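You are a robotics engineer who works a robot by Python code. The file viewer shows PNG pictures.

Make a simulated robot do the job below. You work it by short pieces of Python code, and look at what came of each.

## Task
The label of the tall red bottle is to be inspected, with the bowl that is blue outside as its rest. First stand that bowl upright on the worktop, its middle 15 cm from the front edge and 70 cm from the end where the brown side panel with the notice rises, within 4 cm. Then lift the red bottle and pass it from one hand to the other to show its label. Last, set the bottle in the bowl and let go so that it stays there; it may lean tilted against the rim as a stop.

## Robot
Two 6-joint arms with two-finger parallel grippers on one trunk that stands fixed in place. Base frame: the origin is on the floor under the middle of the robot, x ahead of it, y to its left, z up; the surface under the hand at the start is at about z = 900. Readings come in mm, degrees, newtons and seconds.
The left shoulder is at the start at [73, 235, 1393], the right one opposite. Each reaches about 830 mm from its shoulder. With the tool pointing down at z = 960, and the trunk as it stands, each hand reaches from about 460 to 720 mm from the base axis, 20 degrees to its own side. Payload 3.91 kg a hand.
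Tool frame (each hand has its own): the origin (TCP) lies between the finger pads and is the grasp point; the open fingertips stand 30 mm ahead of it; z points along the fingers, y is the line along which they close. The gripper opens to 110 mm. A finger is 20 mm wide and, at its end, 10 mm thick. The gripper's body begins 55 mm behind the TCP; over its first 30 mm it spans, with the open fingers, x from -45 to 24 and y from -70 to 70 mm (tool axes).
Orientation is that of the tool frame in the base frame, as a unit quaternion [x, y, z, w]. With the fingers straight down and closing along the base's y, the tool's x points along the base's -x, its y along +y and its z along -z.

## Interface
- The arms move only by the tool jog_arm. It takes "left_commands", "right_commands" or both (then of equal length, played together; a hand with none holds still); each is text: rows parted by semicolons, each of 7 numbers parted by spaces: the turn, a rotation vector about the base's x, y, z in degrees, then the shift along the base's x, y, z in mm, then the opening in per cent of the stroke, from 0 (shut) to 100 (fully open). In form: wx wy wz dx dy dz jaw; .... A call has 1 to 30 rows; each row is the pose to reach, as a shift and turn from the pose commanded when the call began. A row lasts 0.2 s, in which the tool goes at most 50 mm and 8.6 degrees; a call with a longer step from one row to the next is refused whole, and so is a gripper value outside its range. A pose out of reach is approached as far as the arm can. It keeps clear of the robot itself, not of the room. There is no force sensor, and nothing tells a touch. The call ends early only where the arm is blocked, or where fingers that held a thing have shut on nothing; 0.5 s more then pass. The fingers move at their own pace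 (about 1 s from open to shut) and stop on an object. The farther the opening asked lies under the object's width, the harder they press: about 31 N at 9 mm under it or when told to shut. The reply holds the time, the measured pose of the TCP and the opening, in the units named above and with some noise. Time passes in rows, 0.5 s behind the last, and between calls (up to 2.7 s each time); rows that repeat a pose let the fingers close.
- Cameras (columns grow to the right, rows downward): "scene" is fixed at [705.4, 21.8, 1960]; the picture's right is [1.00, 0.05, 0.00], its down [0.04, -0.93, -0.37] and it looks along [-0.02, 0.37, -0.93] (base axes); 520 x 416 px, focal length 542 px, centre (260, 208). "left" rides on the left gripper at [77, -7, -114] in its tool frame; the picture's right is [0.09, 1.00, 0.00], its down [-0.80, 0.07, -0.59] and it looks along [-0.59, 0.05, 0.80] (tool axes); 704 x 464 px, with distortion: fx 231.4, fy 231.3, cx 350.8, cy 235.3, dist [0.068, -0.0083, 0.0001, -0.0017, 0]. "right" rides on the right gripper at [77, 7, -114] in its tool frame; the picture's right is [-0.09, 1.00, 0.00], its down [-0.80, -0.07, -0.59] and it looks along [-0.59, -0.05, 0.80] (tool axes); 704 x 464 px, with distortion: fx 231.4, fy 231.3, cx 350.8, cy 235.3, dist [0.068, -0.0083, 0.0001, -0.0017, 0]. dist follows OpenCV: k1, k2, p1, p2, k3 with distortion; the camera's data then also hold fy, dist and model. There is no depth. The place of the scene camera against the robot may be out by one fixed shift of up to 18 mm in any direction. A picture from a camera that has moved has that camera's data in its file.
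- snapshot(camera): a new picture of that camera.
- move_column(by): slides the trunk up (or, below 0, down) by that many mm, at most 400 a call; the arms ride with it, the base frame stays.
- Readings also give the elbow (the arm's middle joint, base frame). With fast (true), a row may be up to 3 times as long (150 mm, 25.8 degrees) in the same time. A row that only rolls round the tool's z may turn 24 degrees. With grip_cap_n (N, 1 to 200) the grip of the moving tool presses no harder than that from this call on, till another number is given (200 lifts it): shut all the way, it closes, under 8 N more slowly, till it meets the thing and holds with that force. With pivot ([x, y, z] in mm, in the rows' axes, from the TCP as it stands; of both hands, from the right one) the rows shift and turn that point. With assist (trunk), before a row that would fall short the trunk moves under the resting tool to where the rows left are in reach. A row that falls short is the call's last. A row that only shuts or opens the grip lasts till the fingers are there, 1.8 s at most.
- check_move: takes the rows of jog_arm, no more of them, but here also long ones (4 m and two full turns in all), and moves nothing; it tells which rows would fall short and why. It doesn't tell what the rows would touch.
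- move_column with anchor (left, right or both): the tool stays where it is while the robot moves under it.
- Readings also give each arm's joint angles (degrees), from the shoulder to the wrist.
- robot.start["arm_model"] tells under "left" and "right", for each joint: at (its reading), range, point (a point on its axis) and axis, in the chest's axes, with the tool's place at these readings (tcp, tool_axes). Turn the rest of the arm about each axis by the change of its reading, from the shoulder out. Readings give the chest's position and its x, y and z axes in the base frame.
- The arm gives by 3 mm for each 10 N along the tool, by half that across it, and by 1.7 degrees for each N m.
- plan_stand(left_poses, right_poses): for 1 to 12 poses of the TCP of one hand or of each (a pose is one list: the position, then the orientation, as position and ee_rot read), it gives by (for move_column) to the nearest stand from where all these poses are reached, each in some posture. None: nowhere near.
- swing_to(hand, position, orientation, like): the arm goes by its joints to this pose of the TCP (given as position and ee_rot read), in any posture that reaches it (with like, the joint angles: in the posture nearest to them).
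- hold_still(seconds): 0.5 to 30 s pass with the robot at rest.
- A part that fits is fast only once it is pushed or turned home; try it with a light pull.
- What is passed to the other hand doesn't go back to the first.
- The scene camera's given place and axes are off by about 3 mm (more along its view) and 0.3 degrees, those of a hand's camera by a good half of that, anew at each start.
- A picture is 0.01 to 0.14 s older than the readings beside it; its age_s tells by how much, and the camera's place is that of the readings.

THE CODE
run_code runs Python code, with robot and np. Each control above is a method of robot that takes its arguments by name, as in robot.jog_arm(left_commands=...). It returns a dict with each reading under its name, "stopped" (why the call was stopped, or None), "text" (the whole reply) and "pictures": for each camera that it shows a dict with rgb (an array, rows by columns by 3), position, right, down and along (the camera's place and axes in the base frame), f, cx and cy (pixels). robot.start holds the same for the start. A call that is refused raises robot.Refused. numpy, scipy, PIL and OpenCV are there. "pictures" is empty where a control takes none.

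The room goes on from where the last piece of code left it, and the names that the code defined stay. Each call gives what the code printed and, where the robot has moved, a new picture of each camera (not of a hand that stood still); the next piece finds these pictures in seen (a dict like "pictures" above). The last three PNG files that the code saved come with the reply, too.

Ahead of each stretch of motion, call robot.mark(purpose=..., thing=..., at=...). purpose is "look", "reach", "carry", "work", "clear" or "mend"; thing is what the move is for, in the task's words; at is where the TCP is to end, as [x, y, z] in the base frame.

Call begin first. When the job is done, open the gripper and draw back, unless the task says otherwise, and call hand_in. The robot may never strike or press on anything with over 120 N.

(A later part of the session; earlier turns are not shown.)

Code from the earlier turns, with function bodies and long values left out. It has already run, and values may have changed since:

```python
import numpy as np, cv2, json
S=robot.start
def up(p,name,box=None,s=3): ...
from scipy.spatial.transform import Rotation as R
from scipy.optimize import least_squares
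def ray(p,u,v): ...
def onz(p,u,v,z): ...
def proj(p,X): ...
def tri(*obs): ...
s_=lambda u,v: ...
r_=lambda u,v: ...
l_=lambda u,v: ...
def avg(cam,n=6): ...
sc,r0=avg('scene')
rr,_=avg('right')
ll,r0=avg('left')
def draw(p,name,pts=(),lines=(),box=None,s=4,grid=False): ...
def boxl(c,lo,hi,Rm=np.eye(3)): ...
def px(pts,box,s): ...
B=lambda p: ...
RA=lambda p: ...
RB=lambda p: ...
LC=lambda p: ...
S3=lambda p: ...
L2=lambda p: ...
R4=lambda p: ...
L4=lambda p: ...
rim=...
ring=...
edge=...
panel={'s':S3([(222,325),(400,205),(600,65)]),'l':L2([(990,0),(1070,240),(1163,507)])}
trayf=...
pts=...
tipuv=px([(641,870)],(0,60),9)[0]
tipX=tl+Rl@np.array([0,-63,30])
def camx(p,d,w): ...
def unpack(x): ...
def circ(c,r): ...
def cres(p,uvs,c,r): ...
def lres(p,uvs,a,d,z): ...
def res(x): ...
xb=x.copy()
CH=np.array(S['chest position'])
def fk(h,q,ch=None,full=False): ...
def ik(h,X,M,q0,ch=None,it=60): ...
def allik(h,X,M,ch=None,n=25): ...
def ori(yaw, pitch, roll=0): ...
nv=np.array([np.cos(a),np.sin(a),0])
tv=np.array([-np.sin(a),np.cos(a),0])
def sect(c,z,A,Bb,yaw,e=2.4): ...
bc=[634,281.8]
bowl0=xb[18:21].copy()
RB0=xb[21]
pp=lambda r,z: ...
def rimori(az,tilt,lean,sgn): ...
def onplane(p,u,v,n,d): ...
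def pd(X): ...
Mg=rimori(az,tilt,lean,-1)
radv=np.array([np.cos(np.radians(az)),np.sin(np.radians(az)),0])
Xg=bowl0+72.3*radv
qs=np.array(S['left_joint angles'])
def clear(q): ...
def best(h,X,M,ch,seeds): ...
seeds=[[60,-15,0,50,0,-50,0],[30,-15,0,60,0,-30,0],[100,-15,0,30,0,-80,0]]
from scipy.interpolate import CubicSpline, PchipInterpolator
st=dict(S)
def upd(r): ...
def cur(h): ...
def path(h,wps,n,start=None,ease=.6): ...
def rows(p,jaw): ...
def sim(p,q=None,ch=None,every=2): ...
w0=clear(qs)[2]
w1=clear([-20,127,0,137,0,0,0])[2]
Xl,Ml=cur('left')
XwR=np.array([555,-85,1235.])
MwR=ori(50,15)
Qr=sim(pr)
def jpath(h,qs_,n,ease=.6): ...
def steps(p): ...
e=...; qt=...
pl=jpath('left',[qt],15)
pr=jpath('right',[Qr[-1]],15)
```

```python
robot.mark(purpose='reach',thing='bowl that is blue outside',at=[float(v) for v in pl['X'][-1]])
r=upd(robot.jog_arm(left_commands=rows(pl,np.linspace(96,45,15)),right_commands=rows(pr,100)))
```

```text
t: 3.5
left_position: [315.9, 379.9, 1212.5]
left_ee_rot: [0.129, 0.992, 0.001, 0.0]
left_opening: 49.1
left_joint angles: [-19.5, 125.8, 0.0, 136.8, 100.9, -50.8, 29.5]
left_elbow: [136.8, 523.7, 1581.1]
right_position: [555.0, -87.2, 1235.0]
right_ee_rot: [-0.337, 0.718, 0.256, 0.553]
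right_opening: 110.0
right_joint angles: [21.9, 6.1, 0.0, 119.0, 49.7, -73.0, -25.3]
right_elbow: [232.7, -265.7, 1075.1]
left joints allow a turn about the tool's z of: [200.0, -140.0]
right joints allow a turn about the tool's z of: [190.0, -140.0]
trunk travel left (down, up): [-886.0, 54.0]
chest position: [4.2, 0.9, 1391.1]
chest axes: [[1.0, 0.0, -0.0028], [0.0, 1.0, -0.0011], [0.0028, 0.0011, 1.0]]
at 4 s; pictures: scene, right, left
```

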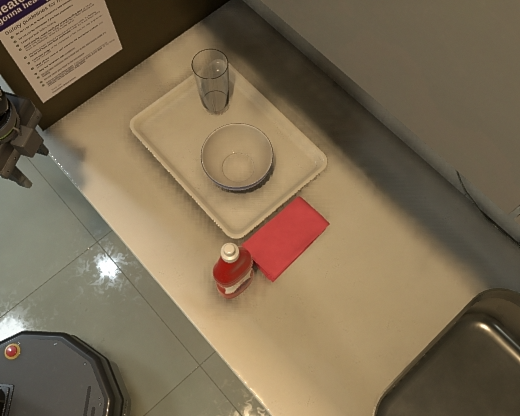

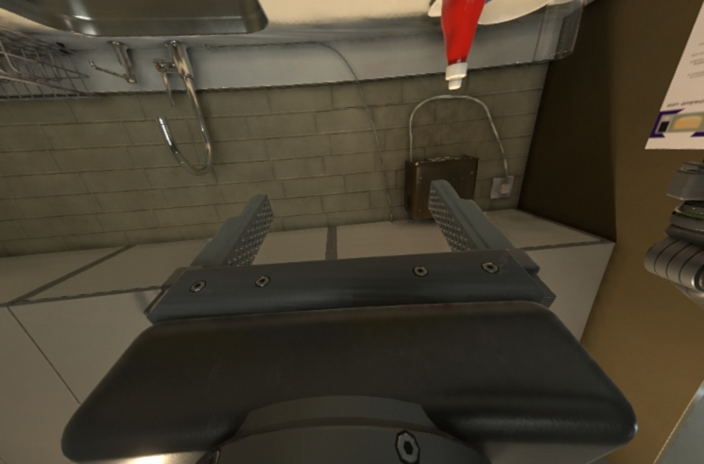

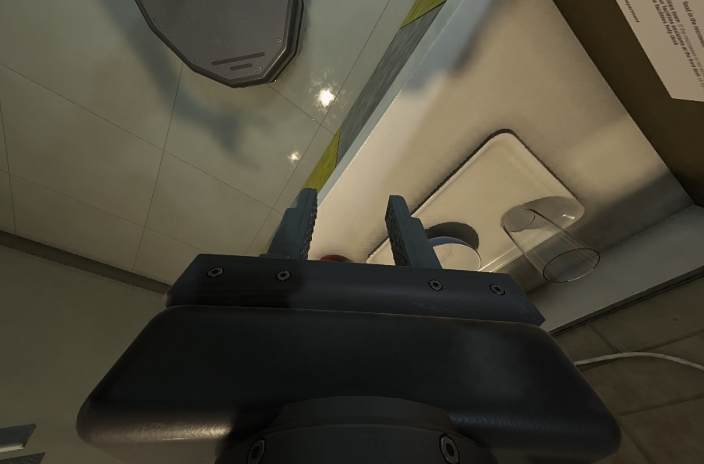

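```python
V1={k:dict(v) for k,v in seen.items()}
CH=np.array(st['chest position']);CA=np.array(st['chest axes']).T
for u in ((616,241),(518,208)):
    X=onplane(V1['right'],*u,tv,xb[27]);print('cabinet',X,X@nv)
qs=np.array(st['left_joint angles']);print('off',cur('left')[0]-fk('left',qs)[0],cur('right')[0]-fk('right',st['right_joint angles'])[0])
for Xp in ([400,400,1100.],[420,410,1100.],[440,410,1090.],[460,420,1080.],[480,430,1070.]):
    q1,e=ik('left',np.array(Xp),Mg,[10,50,0,100,50,-80,-20],it=200);print(Xp,q1,e)
    c=[clear(qs+(q1-qs)*s) for s in np.linspace(0,1,21)];print('   ',min(k[0] for k in c),min(k[1] for k in c))
    print('   ',[fk('left',qs+(q1-qs)*s)[0] for s in (.25,.5,.75)])
L=[sect(bc,1008,42,26.5,45),sect(bc,1089,15,15,0,2),sect(bc,1105,15,15,0,2),sect(bc,1119,8.5,8.5,0,2),circ(bowl0,RB0)]
draw(V1['right'],'a.png',lines=L,box=(410,0,560,110),s=8)
```

```text
cabinet [ 346.8  770.8 1517.2] 789.5555935784805
cabinet [ 603.2 1026.1 1514.4] 1151.3794244123737
off [ 3.9  3.8 -1.4] [ 4.4  4.  -2.2]
[400, 400, 1100.0] [ -4.   58.9   0.  127.3  51.1 -86.5  -3.5] 0.02062797068514439
    83.28156271414935 60.30778996850532
    [array([ 333.5,  397. , 1193.8]), array([ 356.5,  410.6, 1166.8]), array([ 379.3,  413. , 1134.7])]
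[420, 410, 1100.0] [ -0.9  57.7   0.  123.   51.5 -87.2  -6.7] 0.004947055304403806
    82.91086033343072 57.05277018234147
    [array([ 340.8,  401.2, 1196.9]), array([ 369.1,  419.1, 1171.4]), array([ 395.8,  424.1, 1138.2])]
[440, 410, 1090.0] [  2.4  52.7   0.  119.   48.4 -89.7 -10.7] 0.0012698036621325139
    82.56605607374479 54.54103034116079
    [array([ 348. ,  405.8, 1198. ]), array([ 381.7,  427.1, 1171.1]), array([ 412.5,  431.5, 1133.7])]
[460, 420, 1080.0] [  4.9  50.3   0.  113.7  47.  -89.2 -14.8] 4.25507349164089e-05
    82.11014370263712 51.01311777441159
    [array([ 356.7,  411.3, 1200.2]), array([ 395.9,  438.4, 1173. ]), array([ 429.9,  445.4, 1131. ])]
[480, 430, 1070.0] [  7.4  48.2   0.  108.2  45.6 -88.3 -18.7] 0.04982604181052301
    81.44201676864384 47.03589388263289
    [array([ 365.7,  417.1, 1202.9]), array([ 410.1,  450.5, 1175.6]), array([ 447.3,  460.1, 1128.8])]
at 4 s; pictures: a.png
```

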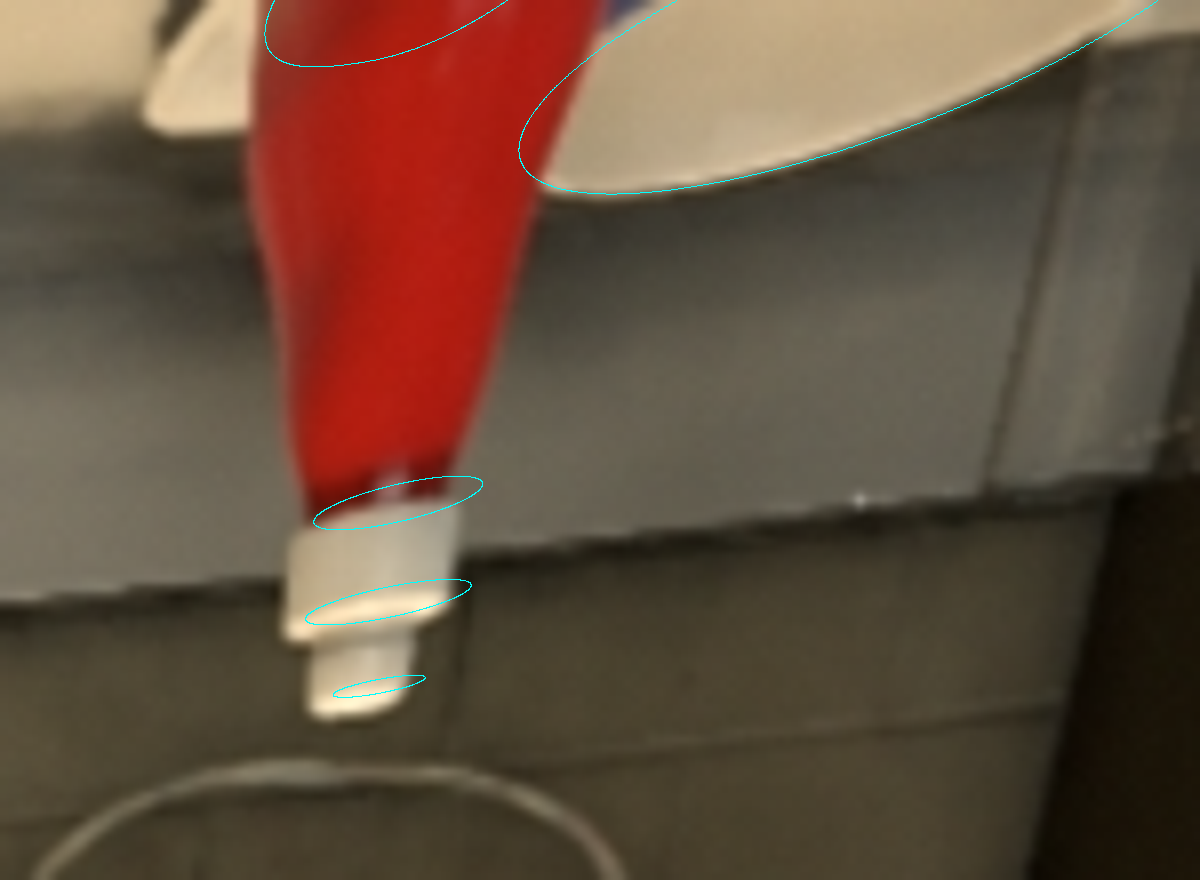

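```python
quat=lambda M:[float(v) for v in R.from_matrix(M).as_quat()]
fl=lambda X:[float(v) for v in X]
robot.mark(purpose='reach',thing='bowl that is blue outside',at=[400,400,1098])
r=upd(robot.swing_to(hand='left',position=[400,400,1098],orientation=quat(Mg),like=[-4,59,0,128,51,-86,-3]))
```

```text
t: 6.4
left_position: [400.6, 401.0, 1097.0]
left_ee_rot: [0.286, 0.94, 0.056, 0.179]
left_opening: 49.1
left_joint angles: [-4.4, 58.5, 0.0, 128.1, 50.3, -86.8, -3.1]
left_elbow: [80.1, 533.5, 1209.2]
right_position: [554.8, -85.7, 1234.8]
right_ee_rot: [-0.336, 0.719, 0.255, 0.552]
right_opening: 110.0
right_joint angles: [21.9, 6.0, 0.0, 119.0, 49.6, -73.2, -25.3]
right_elbow: [229.9, -261.7, 1075.2]
trunk travel left (down, up): [-886.0, 54.0]
chest position: [3.5, 1.5, 1391.4]
chest axes: [[1.0, 0.0, -0.0029], [0.0, 1.0, -0.0014], [0.0029, 0.0014, 1.0]]
at 6 s; pictures: scene, left
```

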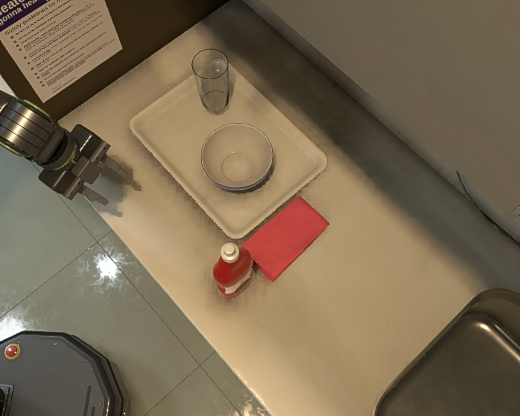

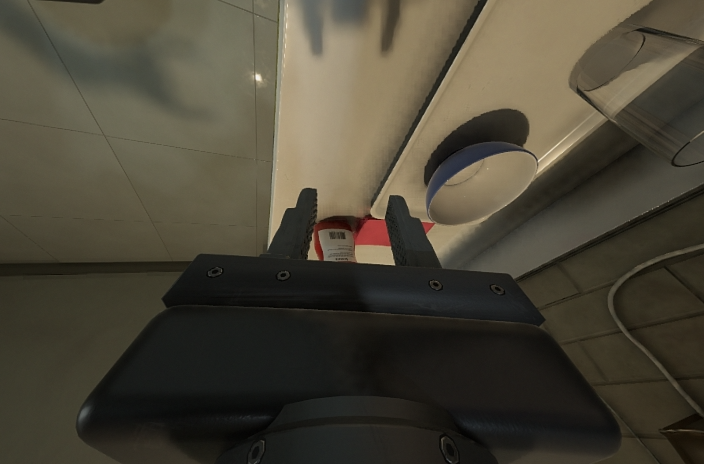

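```python
V2={k:dict(v) for k,v in seen.items()}
l2,_=avg('left',4)
edgeL=np.array([nv*xb[25]+tv*t+[0,0,900] for t in np.linspace(-500,200,40)])
L=[circ(bowl0,RB0),circ([*bowl0[:2],910],34.6),sect(bc,902,40,24,45),edgeL]
draw(l2,'a.png',lines=L,box=(255,100,555,280),s=5)
Xpre=Xg-70*Mg[:,2]
pl=path('left',[(np.array([500,435,1070.]),Mg),(Xpre,Mg)],7);steps(pl);sim(pl,every=1)
print(robot.check_move(left_commands=rows(pl,45))['text'])
```

```text
left max step 33.6 mm 0.0 deg
0 [ 417.2  405.2 1094.5] [ -1.5  56.1   0.  124.8  49.6 -88.4  -6. ] err 0.0 el [  90.8  523.1 1196.8] panel 119/96
1 [ 442.6  412.8 1089.1] [  2.4  52.7   0.  119.5  48.2 -89.9 -10.3] err 0.0 el [ 110.7  510.8 1181.6] panel 115/96
2 [ 472.   423.3 1080.3] [  6.6  49.3   0.  112.6  46.2 -90.2 -15.5] err 0.0 el [ 133.2  497.  1168.7] panel 116/100
3 [ 501.3  435.6 1069.5] [ 10.6  46.5   0.  105.   44.2 -89.4 -20.7] err 0.0 el [ 155.6  484.2 1160.3] panel 122/108
4 [ 527.2  448.8 1056.4] [ 14.   44.2   0.   97.3  42.5 -87.3 -25.5] err 0.0 el [ 175.3  473.3 1155.8] panel 131/118
5 [ 547.1  461.1 1043.1] [ 16.7  42.7   0.   90.4  41.3 -84.9 -29.6] err 0.0 el [ 190.7  465.1 1154.1] panel 139/128
6 [ 559.1  469.3 1033.9] [ 18.4  41.8   0.   85.8  40.7 -83.1 -32.2] err 0.0 el [ 200.6  460.2 1154. ] panel 145/134
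every row is in reach
at 6 s; pictures: scene, a.png
```

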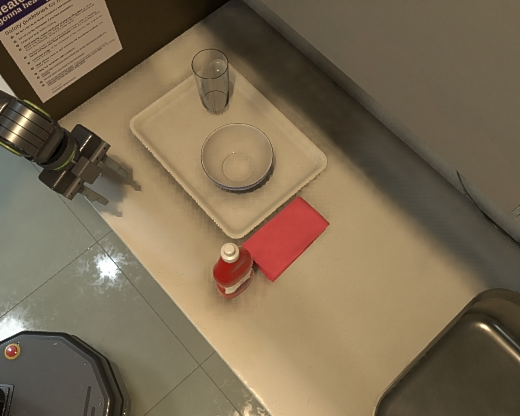

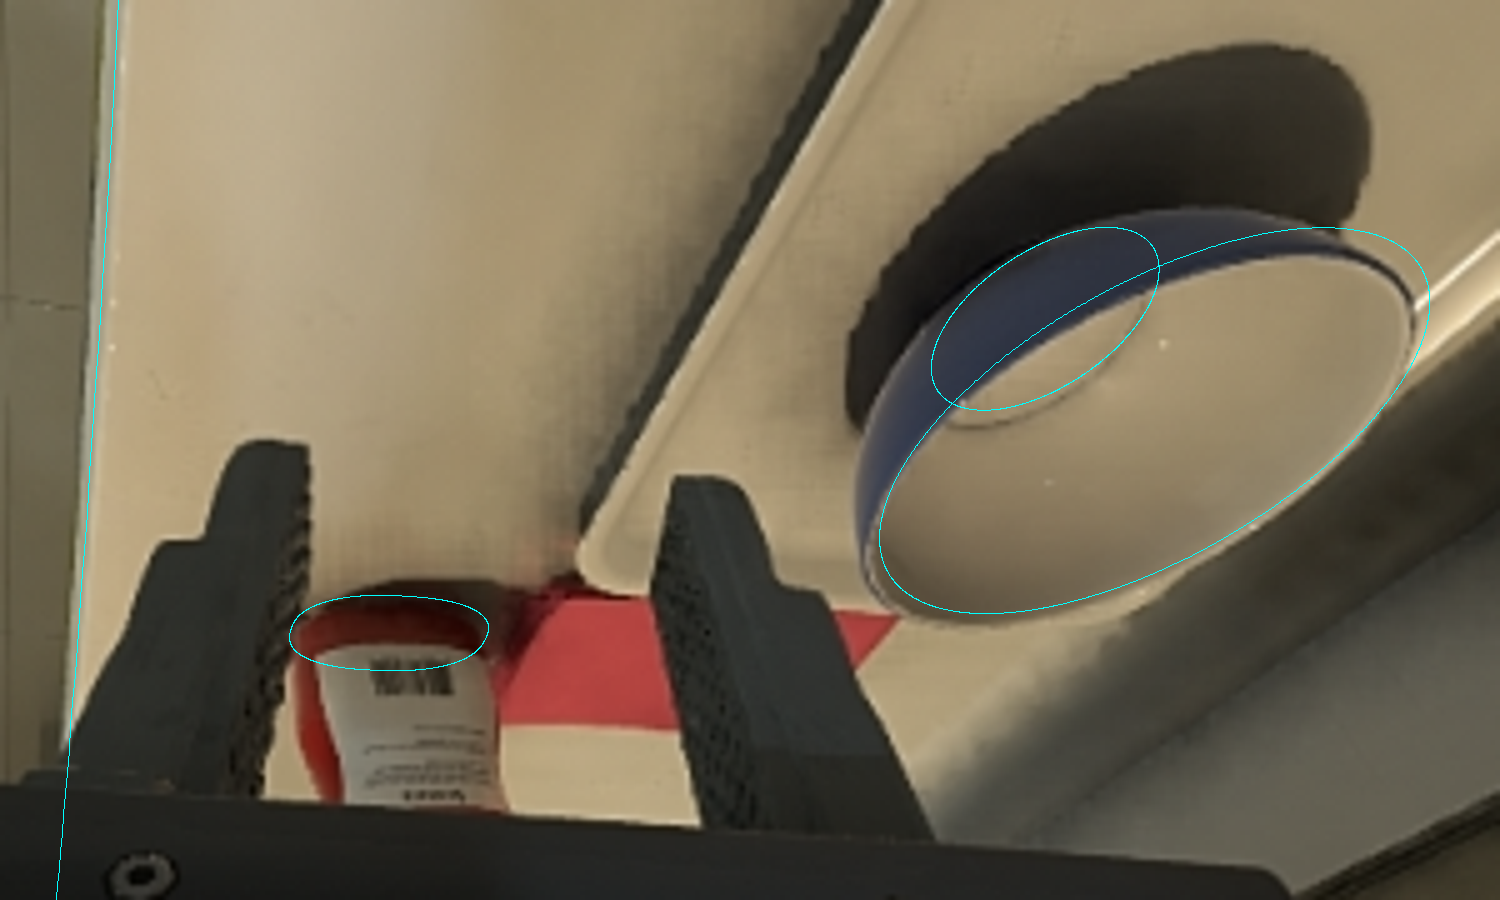

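```python
robot.mark(purpose='reach',thing='bowl that is blue outside',at=fl(Xpre))
r=upd(robot.jog_arm(left_commands=rows(pl,np.linspace(45,38,7))))
l3,_=avg('left',4)
draw(l3,'a.png',lines=L,box=(280,60,704,290),s=4)
```

```text
t: 8.9
left_position: [559.7, 468.4, 1035.5]
left_ee_rot: [0.287, 0.939, 0.056, 0.179]
left_opening: 42.9
left_joint angles: [18.1, 42.1, 0.0, 86.5, 41.1, -83.2, -31.9]
left_elbow: [202.1, 464.4, 1154.1]
right_position: [555.2, -85.8, 1234.5]
right_ee_rot: [-0.336, 0.718, 0.256, 0.553]
right_opening: 110.0
right_joint angles: [21.8, 6.0, 0.0, 119.1, 49.5, -73.2, -25.2]
right_elbow: [235.5, -262.7, 1076.0]
left joints allow a turn about the tool's z of: [140.0, -200.0]
trunk travel left (down, up): [-886.0, 54.0]
chest position: [7.1, 2.1, 1392.1]
chest axes: [[1.0, 0.0, -0.0038], [0.0, 1.0, -0.0013], [0.0038, 0.0013, 1.0]]
code3:18: RuntimeWarning: invalid value encountered in cast
  cv2.polylines(a,[np.round(f(L)).astype(np.int32)],False,(0,255,255),1)
at 9 s; pictures: scene, left, a.png
```

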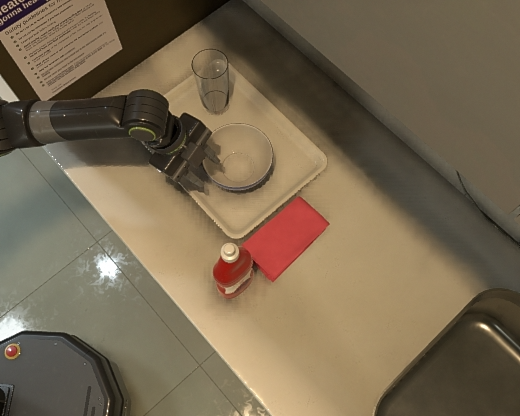

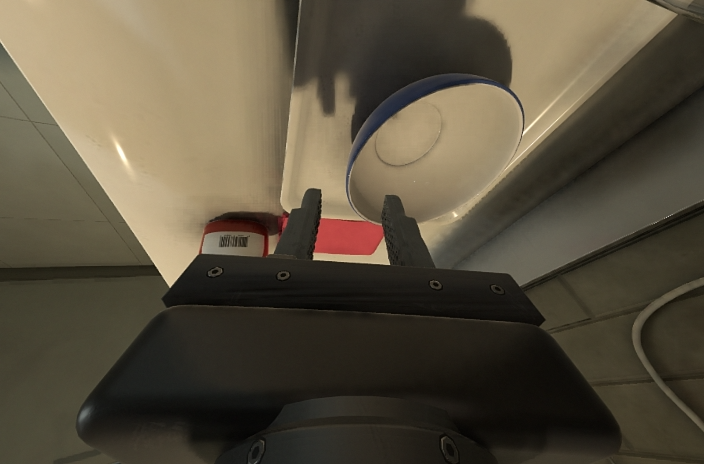

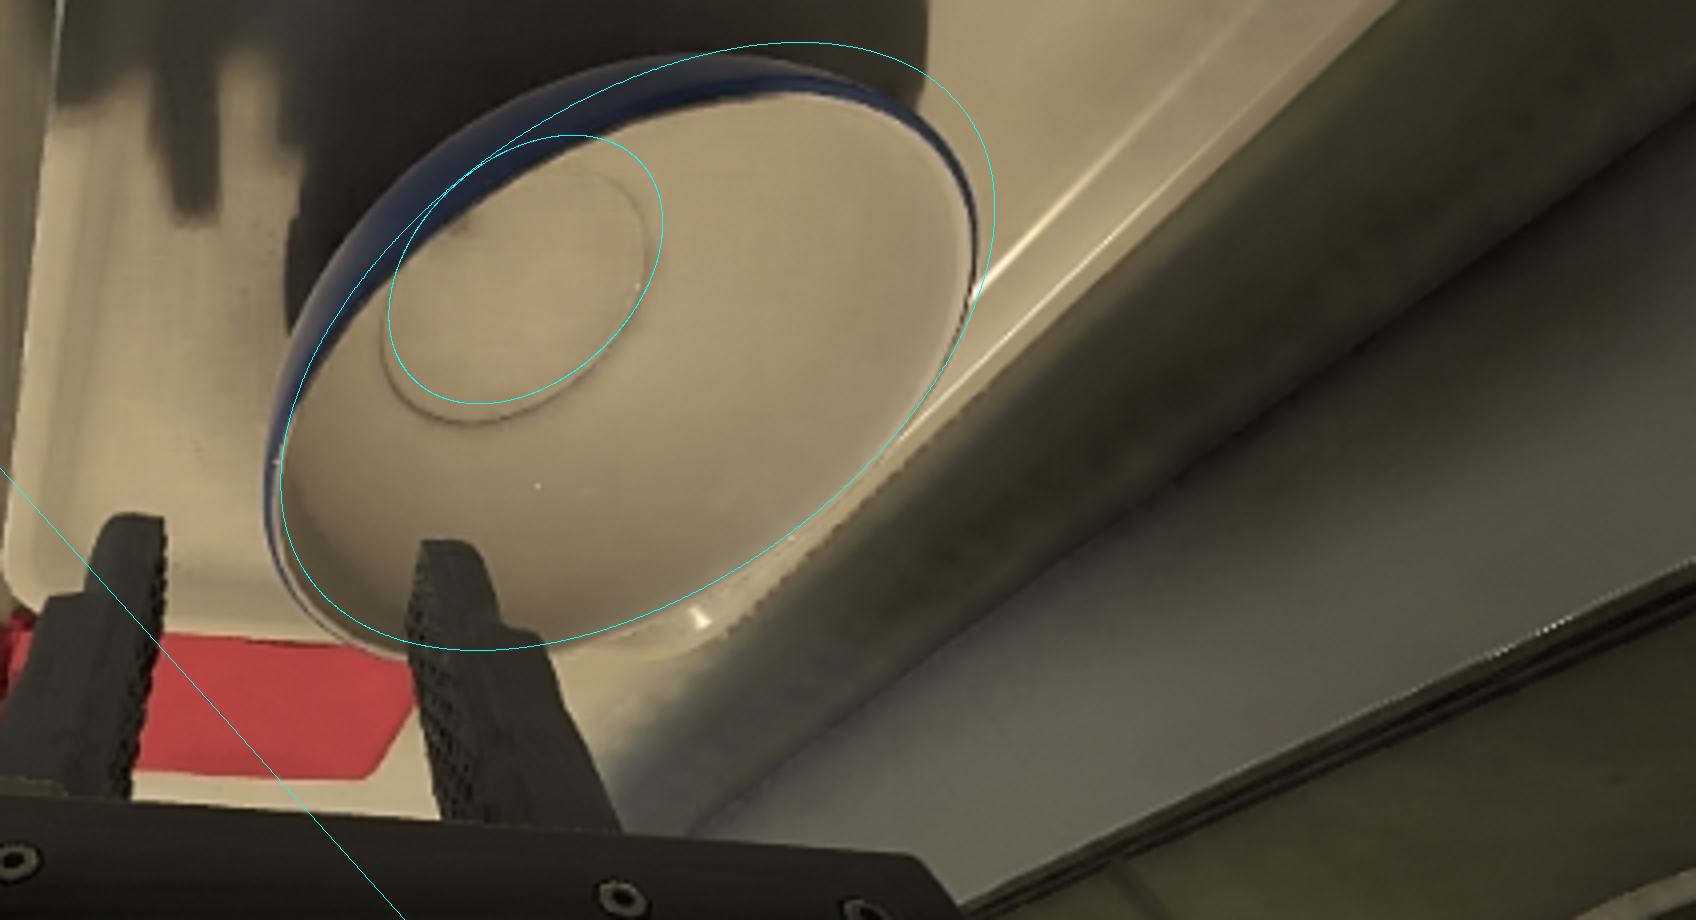

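```python
A2=lambda p:px(p,(255,100),5); A3=lambda p:px(p,(280,60),4); R1=lambda p:px(p,(410,0),8)
views={'s':(sc,'s'),'r':(rr,'r'),'l':(ll,'l'),'r1':(V1['right'],'r'),'l2':(l2,'l'),'l3':(l3,'l')}
rim['l2']=A2([(871,560),(900,480),(965,402),(1060,330),(1180,276),(1310,258),(1390,288),(1410,340),(1360,440),(1255,525),(1100,600),(970,626),(895,610)])
rim['l3']=A3([(275,510),(300,402),(385,287),(500,198),(640,126),(790,96),(900,130),(968,235),(940,370),(860,480),(790,540),(650,618),(380,655),(310,610)])
rim['r1']=R1([(610,197),(800,170),(1000,90),(610,32)])
ring['l2']=A2([(985,427),(1060,408),(1110,372)])
ring['l3']=A3([(382,340),(410,402),(475,422),(560,392),(630,315),(648,245),(610,180)])
edge['l2']=A2([(106,50),(88,400),(68,730)])
trayf['l2']=A2([(882,10),(735,280),(590,525)]);trayf['l3']=A3([(50,120),(28,330),(5,540)])
pts['cap']['r1']=R1([(358,702)])[0]
pts['nf']['l3']=A3([(370,779)])[0]
keys=list(views)
def camc(p,d,w): # correction in the camera's own axes
    A=np.stack([p['right'],p['down'],p['along']],1);return camx(p,A@d,A@w)
def unpack2(x):
    C={}
    for i,k in enumerate(keys):
        p,c=views[k];j='srl'.index(c)*6;v=x[43+6*i:49+6*i]
        C[k]=camx(p,x[0:3],x[3:6]) if c=='s' else camx(camc(p,x[j:j+3],x[j+3:j+6]),v[:3],v[3:])
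    return C
ftip=[(L4([(295,398)])[0],(-10,-55,30)),(L4([(903,443)])[0],(-10,55,30))]
def res2(x):
    C=unpack2(x);o=list(x[0:3]/10)+list(x[3:6]/.25)+list(x[6:9]/1.5)+list(x[9:12]/.17)+list(x[12:15]/1.5)+list(x[15:18]/.17)
    o+=list((x[43:].reshape(-1,6)/[.7,.7,.7,.1,.1,.1]).ravel());e=[]
    for k in C:
        e+=cres(C[k],rim[k],x[18:21],x[21])
        if k in ring: e+=cres(C[k],ring[k],np.r_[x[18:20],x[22]],x[23])
        if k in edge: e+=list(.5*np.array(lres(C[k],edge[k],x[24],x[25],x[26])))
        if k in panel: e+=list(.6*np.array(lres(C[k],panel[k],x[24]+90,x[27],x[26])))
        if k in trayf: e+=lres(C[k],trayf[k],x[28],x[29],x[30])
    for i,(n,ob) in enumerate(pts.items()):
        for k,u in ob.items(): e+=list((proj(C[k],x[31+3*i:34+3*i])[0]-u)*(1 if n!='nl' else .5))
    e+=list(proj(C['s'],tipX)[0]-tipuv)
    return np.r_[o,np.array(e)/.5]
so=least_squares(res2,np.r_[xb[:6],np.zeros(12),xb[18:],np.zeros(6*len(keys))],loss='soft_l1',max_nfev=25);x=so.x
sd=np.sqrt(np.diag(np.linalg.inv(so.jac.T@so.jac)))
print(so.cost,len(so.fun));print('cams',x[:18]);print('rim',x[18:22],sd[18:22],'ring',x[22:24]);print('edge',x[24:28],sd[24:28]);print('tray',x[28:31]);print(x[31:43].reshape(-1,3),sd[31:43]);print(x[43:].reshape(-1,6));print(so.fun[54:])
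C1=unpack2(x);xc=x.copy()
L=[circ(x[18:21],x[21]),circ([*x[18:20],x[22]],x[23])]
draw(C1['l3'],'a.png',lines=L,box=(280,60,560,290),s=4)
```

```text
57.21591720562964 199
cams [-7.3 -4.   3.8 -0.1  0.1 -0.1  0.7  1.5 -2.2 -0.1  0.1  0.1 -0.4 -1.3 -4.5 -0.2  0.1 -0. ]
rim [623.7 528.3 972.   72.8] [1.3 1.6 1.7 0.4] ring [913.   34.4]
edge [ 44.9 530.9 904.3 298.3] [0.2 1.2 6.8 4. ]
tray [ 44.6 696.4 917.7]
[[ 634.   279.4 1122.9]
 [ 819.4  405.5  916.7]
 [ 708.3  281.4  904.7]
 [ 640.8  351.8  917.3]] [1.2 1.6 1.5 2.4 1.7 2.4 1.9 1.9 4.3 1.9 2.3 4.8]
[[ 0.  -0.   0.   0.   0.  -0. ]
 [-0.1  0.   0.4  0.  -0.  -0. ]
 [ 0.4  0.1  0.5 -0.  -0.1 -0.1]
 [-0.1  0.1  0.1  0.  -0.   0. ]
 [-0.1  0.1 -0.4 -0.   0.1  0. ]
 [-0.7  0.1 -0.2 -0.  -0.1  0. ]]
[-0.5 -0.5  0.3 -0.1  0.5  0.8 -0.5  0.1  0.8  0.1 -0.8  0.3  1.5  0.5 -0.   0.9  0.2  0.4 -1.4  1.  -0.5 -0.6 -0.4 -1.3 -0.4  0.9 -0.6 -0.1  0.2 -0.2 -0.3
 -0.1  0.7 -0.5 -0.7  0.2 -0.2 -0.7  0.9  0.2  0.3  0.3 -0.3  2.3  0.5 -0.1 -0.2 -0.9  0.1 -0.7  0.4  1.3  0.5  0.9 -0.6 -0.1 -0.5  0.4 -0.3  1.   0.3 -0.1
  1.7  0.4 -0.1 -1.2  1.9  0.3 -0.3 -0.9  0.9 -1.   1.3  0.6  1.4 -0.3 -1.   0.5  1.9  1.7 -0.3 -1.6  0.3  1.2 -0.8 -1.9 -0.9  0.9  0.4  3.   3.3 -2.2 -1.3
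 -0.3  0.4  2.2 -0.1  0.3  1.  -0.9 -3.4 -1.7  1.2 -0.7  0.5  1.1  0.3 -1.1 -3.6  0.7  0.9  0.1 -0.7 -0.8 -1.2 -1.4 -0.3  0.5  0.8  0.1 -0.2  0.3  0.6  0.2
  0.   0.2 -0.1 -1.1  0.4 -0.   1.5  0.4 -0.4 -0.  -0.2 -0.1  0.  -0.5 -0.2  0.8  3.2 -0.8 -0.3 -0.6 -2. ]
at 9 s; pictures: a.png
```

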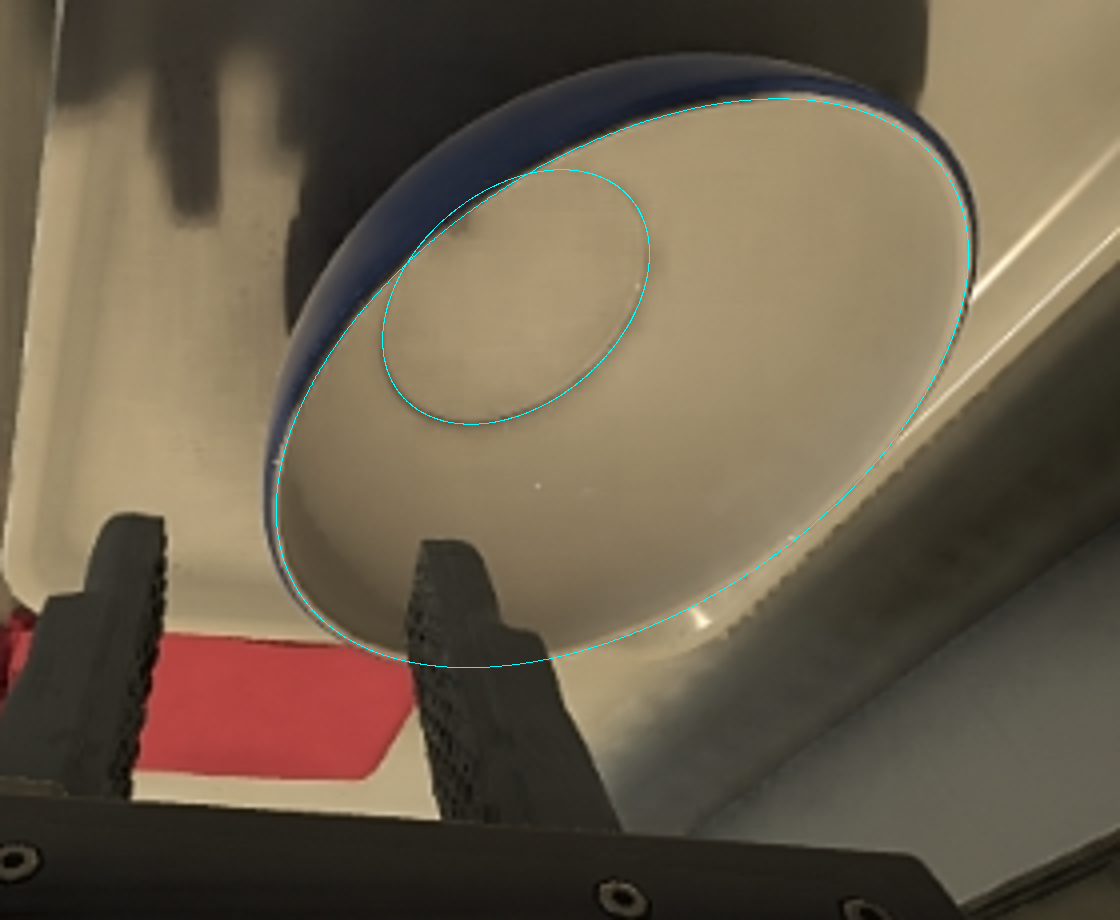

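```python
bowl0=xc[18:21].copy();RB0=xc[21]
Xg=bowl0+69.8*radv+[0,0,-14]-14.5*Mg[:,2];print(Xg)
pl=path('left',[(Xg,Mg)],5);steps(pl)
robot.mark(purpose='reach',thing='bowl that is blue outside',at=fl(Xg))
rw=rows(pl,38);last=rw.split(';')[-1].rsplit(' ',1)[0]
r=upd(robot.jog_arm(left_commands=rw+';'+last+' 0'))
def fixc(p,c): j='srl'.index(c)*6;return camx(p,xc[0:3],xc[3:6]) if c=='s' else camc(p,xc[j:j+3],xc[j+3:j+6])
l4,_=avg('left',4);s4,_=avg('scene',4)
draw(fixc(l4,'l'),'a.png',lines=L,box=(280,40,704,340),s=3)
draw(fixc(s4,'s'),'b.png',lines=L,box=(150,90,300,220),s=6)
```

```text
[581.4 469.  971.5]
left max step 17.4 mm 0.0 deg
t: 11.4
left_position: [581.4, 469.6, 970.1]
left_ee_rot: [0.288, 0.94, 0.061, 0.175]
left_opening: 10.8
left_joint angles: [20.7, 35.5, 0.0, 73.1, 35.1, -74.6, -38.8]
left_elbow: [219.0, 428.5, 1131.6]
right_position: [555.1, -85.7, 1234.7]
right_ee_rot: [-0.336, 0.718, 0.256, 0.553]
right_opening: 110.0
right_joint angles: [21.8, 6.0, 0.0, 119.2, 49.5, -73.2, -25.2]
right_elbow: [235.5, -262.7, 1076.0]
left joints allow a turn about the tool's z of: [130.0, -210.0]
trunk travel left (down, up): [-886.0, 54.0]
chest position: [7.1, 2.2, 1392.1]
chest axes: [[1.0, 0.0001, -0.0038], [-0.0001, 1.0, -0.0014], [0.0038, 0.0014, 1.0]]
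at 11 s; pictures: scene, left, a.png, b.png
```

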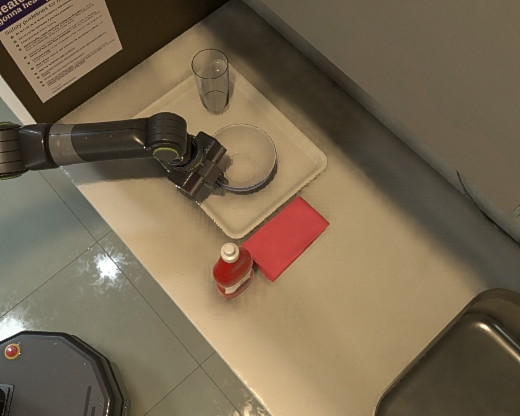

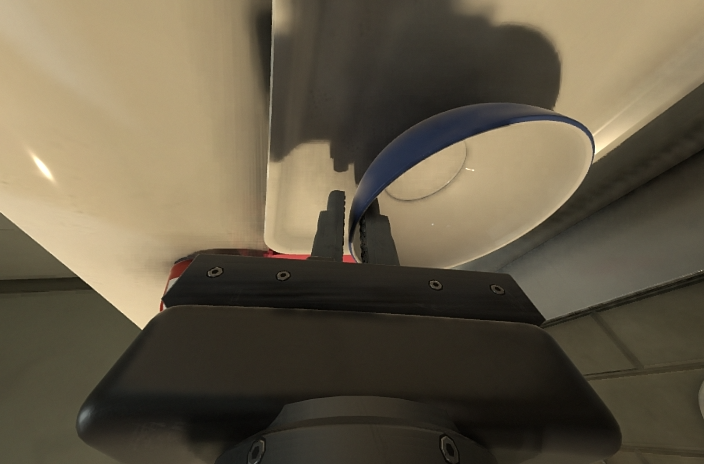

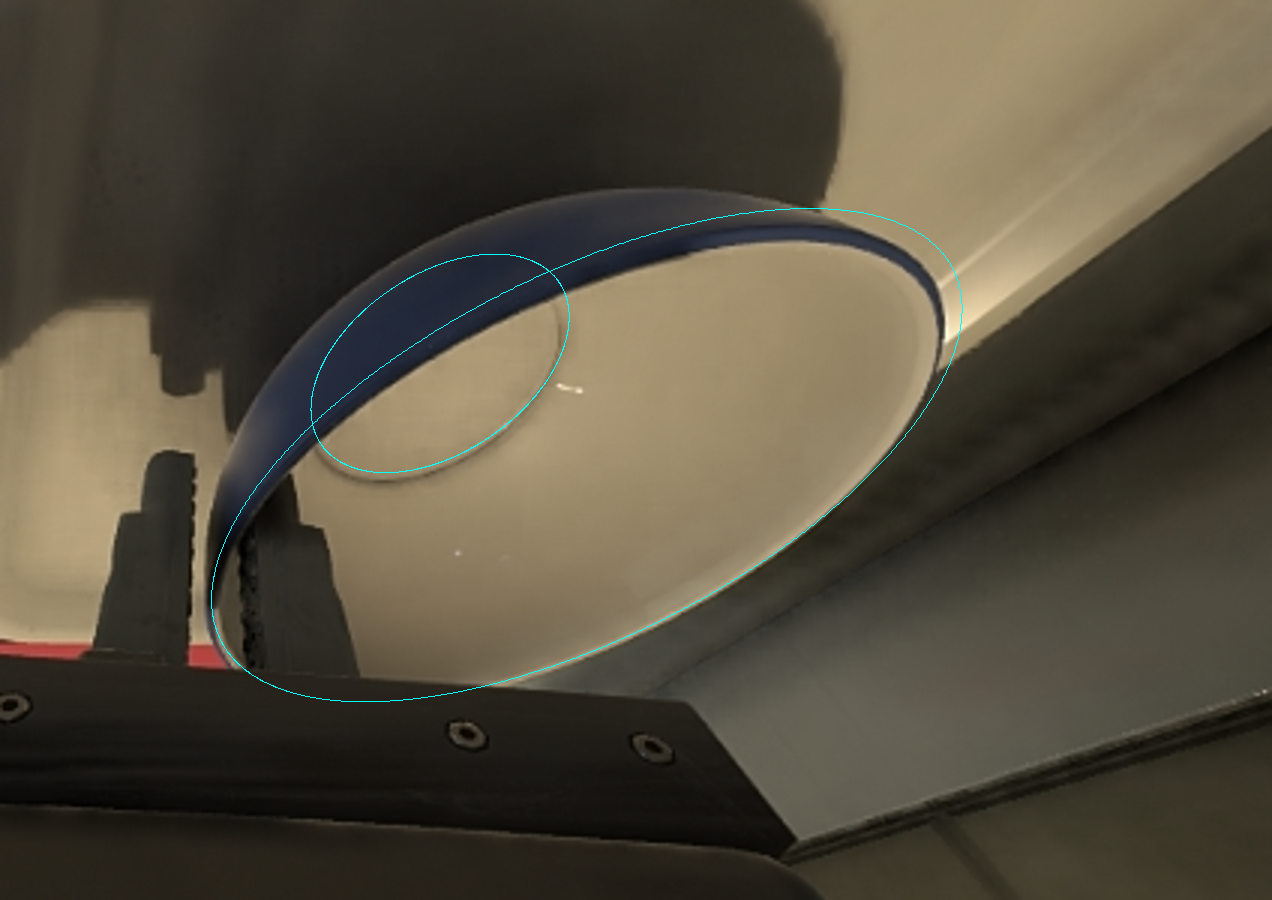

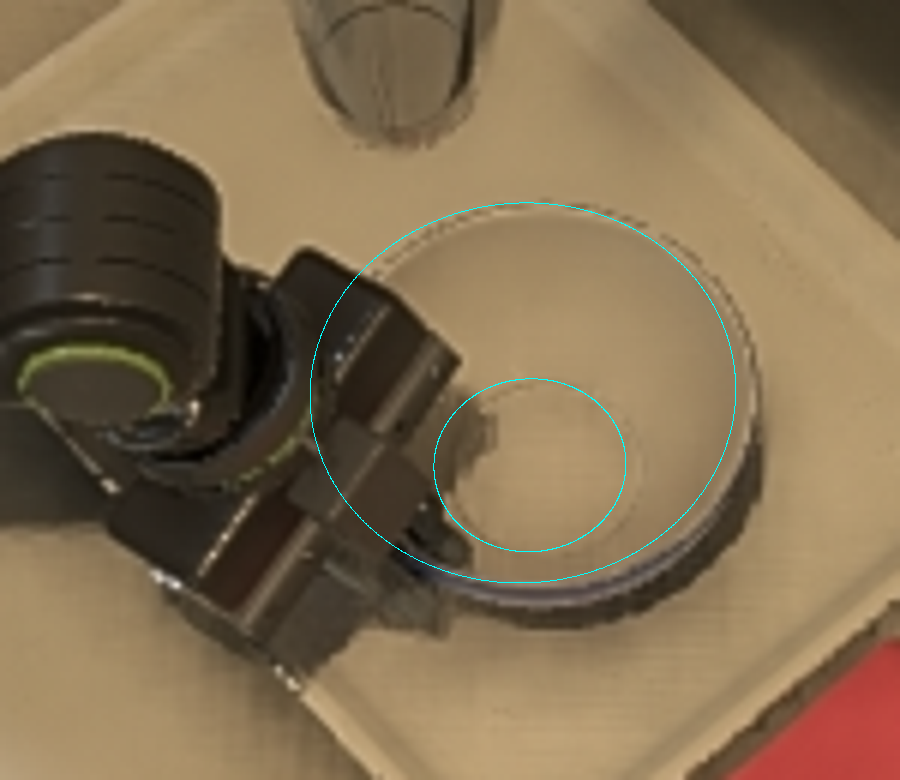

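```python
from scipy.spatial import cKDTree
DEP=xc[20]-xc[22];RR=xc[23]
def bowlpts(v):
    M=R.from_rotvec(np.radians([v[3],v[4],0])).as_matrix()
    return circ([0,0,0],RB0)@M.T+v[:3],circ([0,0,-DEP],RR)@M.T+v[:3]
def cdist(p,Cv,uvs):
    U=proj(p,Cv);o=[]
    for u in uvs:
        i=np.argmin(np.linalg.norm(U[:-1]-u,axis=1));t=U[i+1]-U[i];t/=np.linalg.norm(t);d=u-U[i];o.append(t[0]*d[1]-t[1]*d[0])
    return o
def fitbowl(obs,v0,tp=10):
    def f(v):
        a,b=bowlpts(v);o=[v[3]/tp,v[4]/tp]
        for p,u1,u2 in obs: o+=cdist(p,a,u1)+cdist(p,b,u2)
        return o
    s=least_squares(f,v0);print('bowl',s.x,'res',np.array(s.fun));return s.x
A4=lambda p:px(p,(280,40),3);B4=lambda p:px(p,(150,90),6)
hr=A4([(218,610),(235,545),(320,438),(440,356),(600,283),(790,243),(890,265),(938,340),(900,437),(780,540),(640,630),(520,678)]);hg=A4([(340,468),(390,481),(470,452),(535,395),(560,335)])
vb=fitbowl([(fixc(l4,'l'),hr,hg),(fixc(s4,'s'),B4([(420,245),(540,208),(680,256),(753,400),(700,530),(540,592)]),B4([(550,385),(642,465),(560,558)]))],np.r_[bowl0,0,0])
def gridbox(lo,hi,s=8): return np.stack(np.meshgrid(*[np.linspace(a,b,int((b-a)/s)+2) for a,b in zip(lo,hi)]),-1).reshape(-1,3)
def grip(op): return np.vstack([gridbox((-10,op/2,-55),(10,op/2+14,30),5),gridbox((-10,-op/2-14,-55),(10,-op/2,30),5),gridbox((-45,-70,-85),(24,70,-55)),gridbox((-45,-75,-130),(35,75,-85)),gridbox((-65,-25,-130),(-45,25,-70)),gridbox((35,-30,-140),(100,30,-95)),gridbox((-45,-45,-235),(45,45,-130))])
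bc=xc[31:33].copy()
prof=[(903,40,25),(925,42,27),(960,40,26),(1010,42,27),(1040,36,24),(1090,17,15),(1108,15,15),(1123,9,9)]
def bottlepts(): 
    pf=np.array(prof);return np.vstack([sect(bc,z,np.interp(z,pf[:,0],pf[:,1]),np.interp(z,pf[:,0],pf[:,2]),45)[::30] for z in np.arange(903,1124,5)])
TB=cKDTree(bottlepts())
a=np.radians(xc[24]);nv=np.array([np.cos(a),np.sin(a),0]);tv=np.array([-np.sin(a),np.cos(a),0])
goal=nv*(xc[25]+150)+tv*(300-700);print('goal',goal)
Xc,Mc=cur('left');Xpick=Xc.copy();relb=vb[:3]-Xc
bw=np.vstack([circ(relb+[0,0,-d],r)[::20] for d,r in ((0,75),(15,73),(30,68),(40,62),(50,53),(66,36))])
Xpl=np.r_[goal[:2]-relb[:2],Xc[2]-4];print(Xpl)
pl=path('left',[(Xc+[8,0,60],Mc),([650,430,1125],Mc),([705,320,1170],Mc),([Xpl[0],195,1150],Mc),(Xpl+[0,5,100],Mc),(Xpl+[0,0,25],Mc)],22,ease=.8);steps(pl);Q=sim(pl)
for X,q in zip(pl['X'],Q):
    J=fk('left',q,full=True)[2];fa=np.linspace(J[3][0],J[5][0],20)
    print(X,'grip %d bowl %d arm %d'%(TB.query(grip(10)@Mc.T+X)[0].min(),TB.query(bw+X)[0].min(),TB.query(fa)[0].min()-45))
print(robot.check_move(left_commands=rows(pl,0))['text'])
```

```text
bowl [629.1 527.1 970.9   0.    0.7] res [ 0.   0.1 -0.5 -0.   0.9 -0.2 -0.5  0.6 -0.3  0.7  1.5 -1.6  0.3  0.6 -0.3  0.8 -0.4 -0.7 -0.8 -0.7 -0.1 -0.1  0.4  1.2  0.7 -0.3  0.6  0.6]
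goal [764.8 196.7   0. ]
[717.1 139.2 966.1]
left max step 42.0 mm 0.0 deg
1 [582.9 469.6 993.5] [ 21.3  37.    0.   76.   36.1 -77.8 -37.2] err 0.0 el [ 224.2  436.7 1143.6] panel 173/163
3 [ 590.4  469.5 1034. ] [ 23.8  39.4   0.   79.1  37.9 -82.9 -35.2] err 0.0 el [ 234.9  446.3 1158. ] panel 167/158
5 [ 617.2  455.9 1085.7] [ 30.7  39.3   0.   78.9  37.1 -89.5 -33.7] err 0.0 el [ 269.9  440.7 1177.7] panel 186/180
7 [ 655.5  423.9 1130.6] [ 39.8  35.4   0.   75.3  32.6 -94.9 -33.2] err 0.0 el [ 317.3  413.4 1197.8] panel 234/232
9 [ 692.1  361.9 1162.9] [ 48.2  27.8   0.   71.6  24.8 -98.8 -31.3] err 0.0 el [ 361.6  363.5 1213.6] panel 300/302
11 [ 709.9  286.3 1168.3] [  52.1   18.7    0.    70.1   16.6 -100.2  -28.1] err 0.0 el [ 383.2  306.7 1214.1] panel 359/363
13 [ 716.8  208.8 1154.8] [ 53.8   9.2   0.   67.9   8.2 -98.9 -24.9] err 0.0 el [ 388.8  248.3 1208.2] panel 412/417
15 [ 717.1  161.9 1114.5] [ 52.4   2.9   0.   63.9   2.6 -93.3 -23. ] err 0.0 el [ 379.4  212.4 1194.8] panel 439/444
17 [ 717.1  143.1 1056.4] [ 49.9  -0.2   0.   57.3  -0.4 -84.3 -22.1] err 0.0 el [ 367.3  197.3 1180.9] panel 447/452
19 [ 717.1  139.8 1014.6] [ 48.8  -1.    0.   51.1  -1.3 -77.1 -21.8] err 0.0 el [ 362.2  193.7 1175.3] panel 449/451
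21 [717.1 139.2 991.1] [ 48.7  -1.2   0.   46.8  -1.5 -72.7 -21.5] err 0.0 el [ 361.3  192.4 1174.4] panel 449/451
[581.7 469.6 979. ] grip 102 bowl 137 arm 169
[582.9 469.6 993.5] grip 103 bowl 136 arm 172
[ 585.8  469.6 1012.4] grip 104 bowl 136 arm 177
[ 590.4  469.5 1034. ] grip 105 bowl 137 arm 183
[ 600.4  465.7 1058.8] grip 100 bowl 137 arm 186
[ 617.2  455.9 1085.7] grip 88 bowl 133 arm 187
[ 637.4  441.4 1111.1] grip 79 bowl 130 arm 188
[ 655.5  423.9 1130.6] grip 76 bowl 124 arm 186
[ 674.2  396.9 1148.3] grip 77 bowl 110 arm 178
[ 692.1  361.9 1162.9] grip 75 bowl 95 arm 168
[ 704.1  324.8 1169.9] grip 63 bowl 80 arm 158
[ 709.9  286.3 1168.3] grip 59 bowl 63 arm 149
[ 714.3  244.9 1162.9] grip 73 bowl 52 arm 144
[ 716.8  208.8 1154.8] grip 92 bowl 50 arm 145
[ 717.1  183.2 1142.2] grip 85 bowl 51 arm 146
[ 717.1  161.9 1114.5] grip 64 bowl 53 arm 140
[ 717.1  147.9 1082.8] grip 50 bowl 56 arm 130
[ 717.1  143.1 1056.4] grip 44 bowl 54 arm 120
[ 717.1  140.9 1033.7] grip 43 bowl 52 arm 111
[ 717.1  139.8 1014.6] grip 38 bowl 51 arm 104
[ 717.1  139.3 1000.1] grip 34 bowl 51 arm 99
[717.1 139.2 991.1] grip 32 bowl 51 arm 96
every row is in reach
at 11 s; pictures: scene
```

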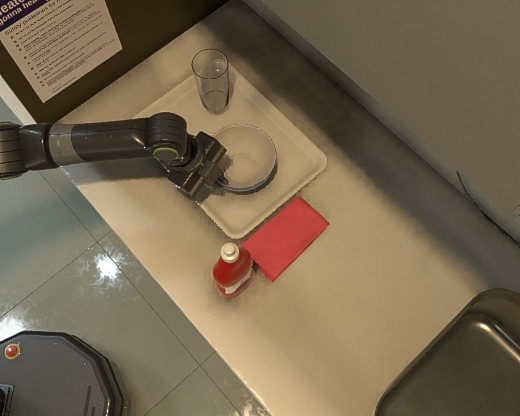

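```python
robot.mark(purpose='carry',thing='bowl that is blue outside',at=fl(Xpl))
pl=path('left',[(Xc+[2,0,35],Mc),(Xc+[16,-4,80],Mc)],5);steps(pl)
r=upd(robot.jog_arm(left_commands=rows(pl,0)))
def carried(v,X0,M0):
    X,M=cur('left');return [(c-X0)@M0@M.T+X for c in bowlpts(v)]
l5,_=avg('left',3)
draw(fixc(l5,'l'),'a.png',lines=carried(vb,Xc,Mc),box=(280,40,704,340),s=3)
```

```text
left max step 20.9 mm 0.0 deg
t: 13.1
left_position: [597.3, 466.7, 1049.6]
left_ee_rot: [0.287, 0.94, 0.057, 0.175]
left_opening: 0.1
left_joint angles: [25.5, 39.7, 0.0, 79.4, 38.4, -85.2, -34.6]
left_elbow: [244.3, 451.4, 1162.8]
right_position: [555.0, -85.6, 1234.7]
right_ee_rot: [-0.335, 0.718, 0.256, 0.553]
right_opening: 110.0
right_joint angles: [21.8, 6.0, 0.0, 119.2, 49.5, -73.3, -25.2]
right_elbow: [235.5, -262.7, 1076.0]
left joints allow a turn about the tool's z of: [130.0, -200.0]
trunk travel left (down, up): [-887.0, 53.0]
chest position: [7.3, 2.1, 1392.1]
chest axes: [[1.0, 0.0, -0.0039], [0.0, 1.0, -0.0013], [0.0039, 0.0013, 1.0]]
stopped in row 5 (left hand): the held thing left the tool; the commanded pose is now the measured one
at 13 s; pictures: scene, left, a.png
```

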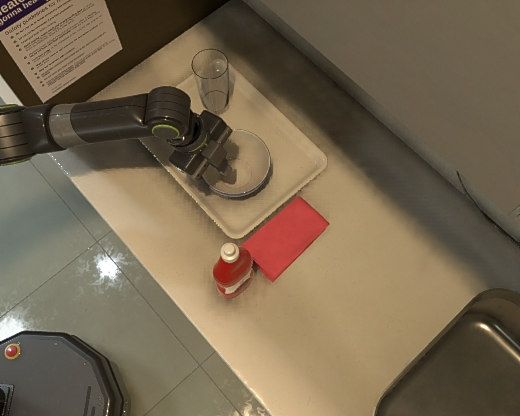

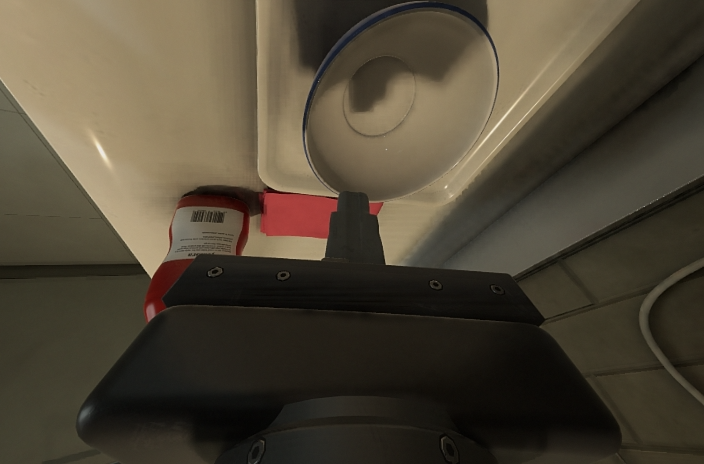

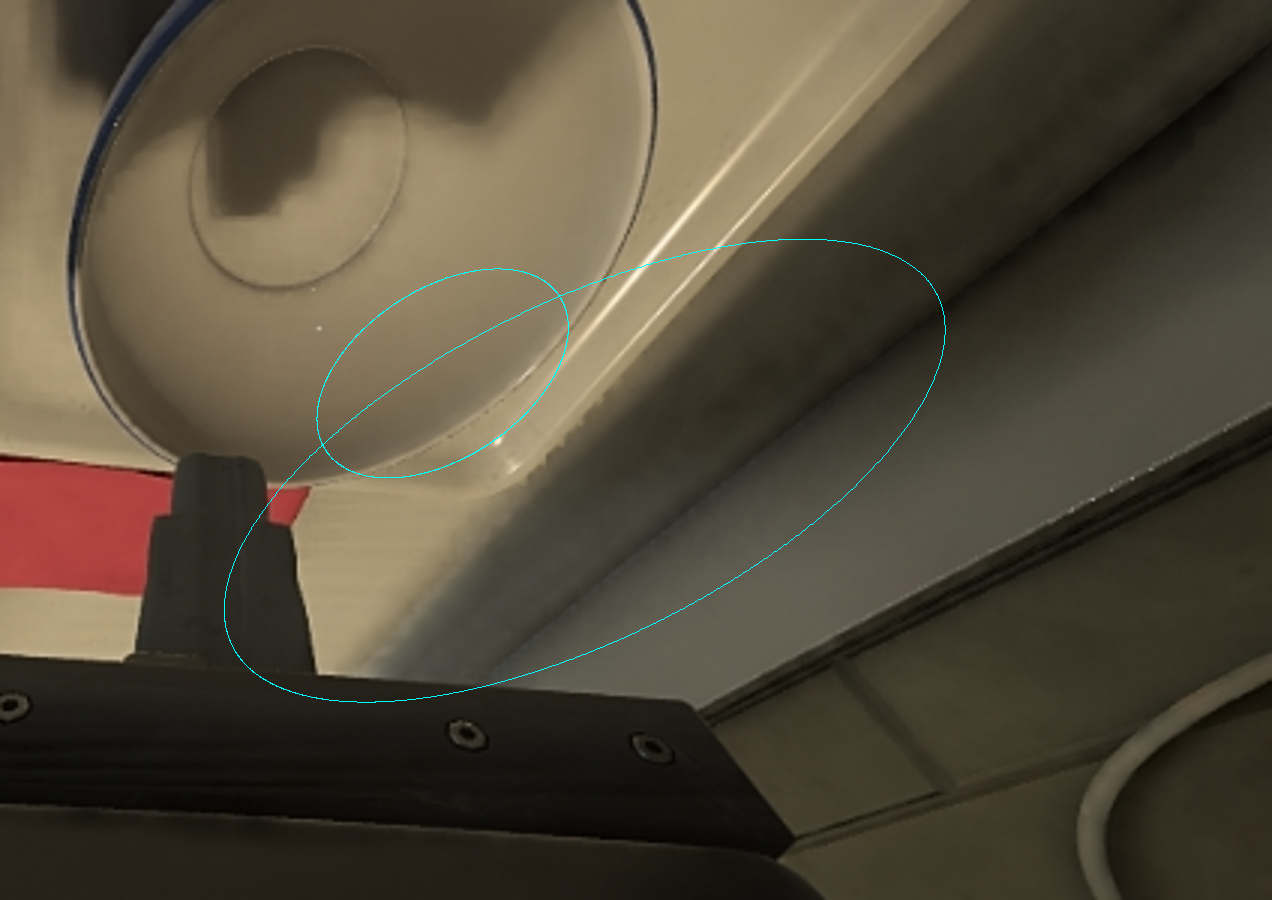

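```python
s5,_=avg('scene',3)
draw(fixc(l5,'l'),'a.png',box=(280,0,520,220),s=5)
draw(fixc(l4,'l'),'b.png',box=(300,150,420,280),s=9)
draw(fixc(s5,'s'),'c.png',box=(150,90,300,220),s=6)
```

```text
at 13 s; pictures: a.png, b.png, c.png
```

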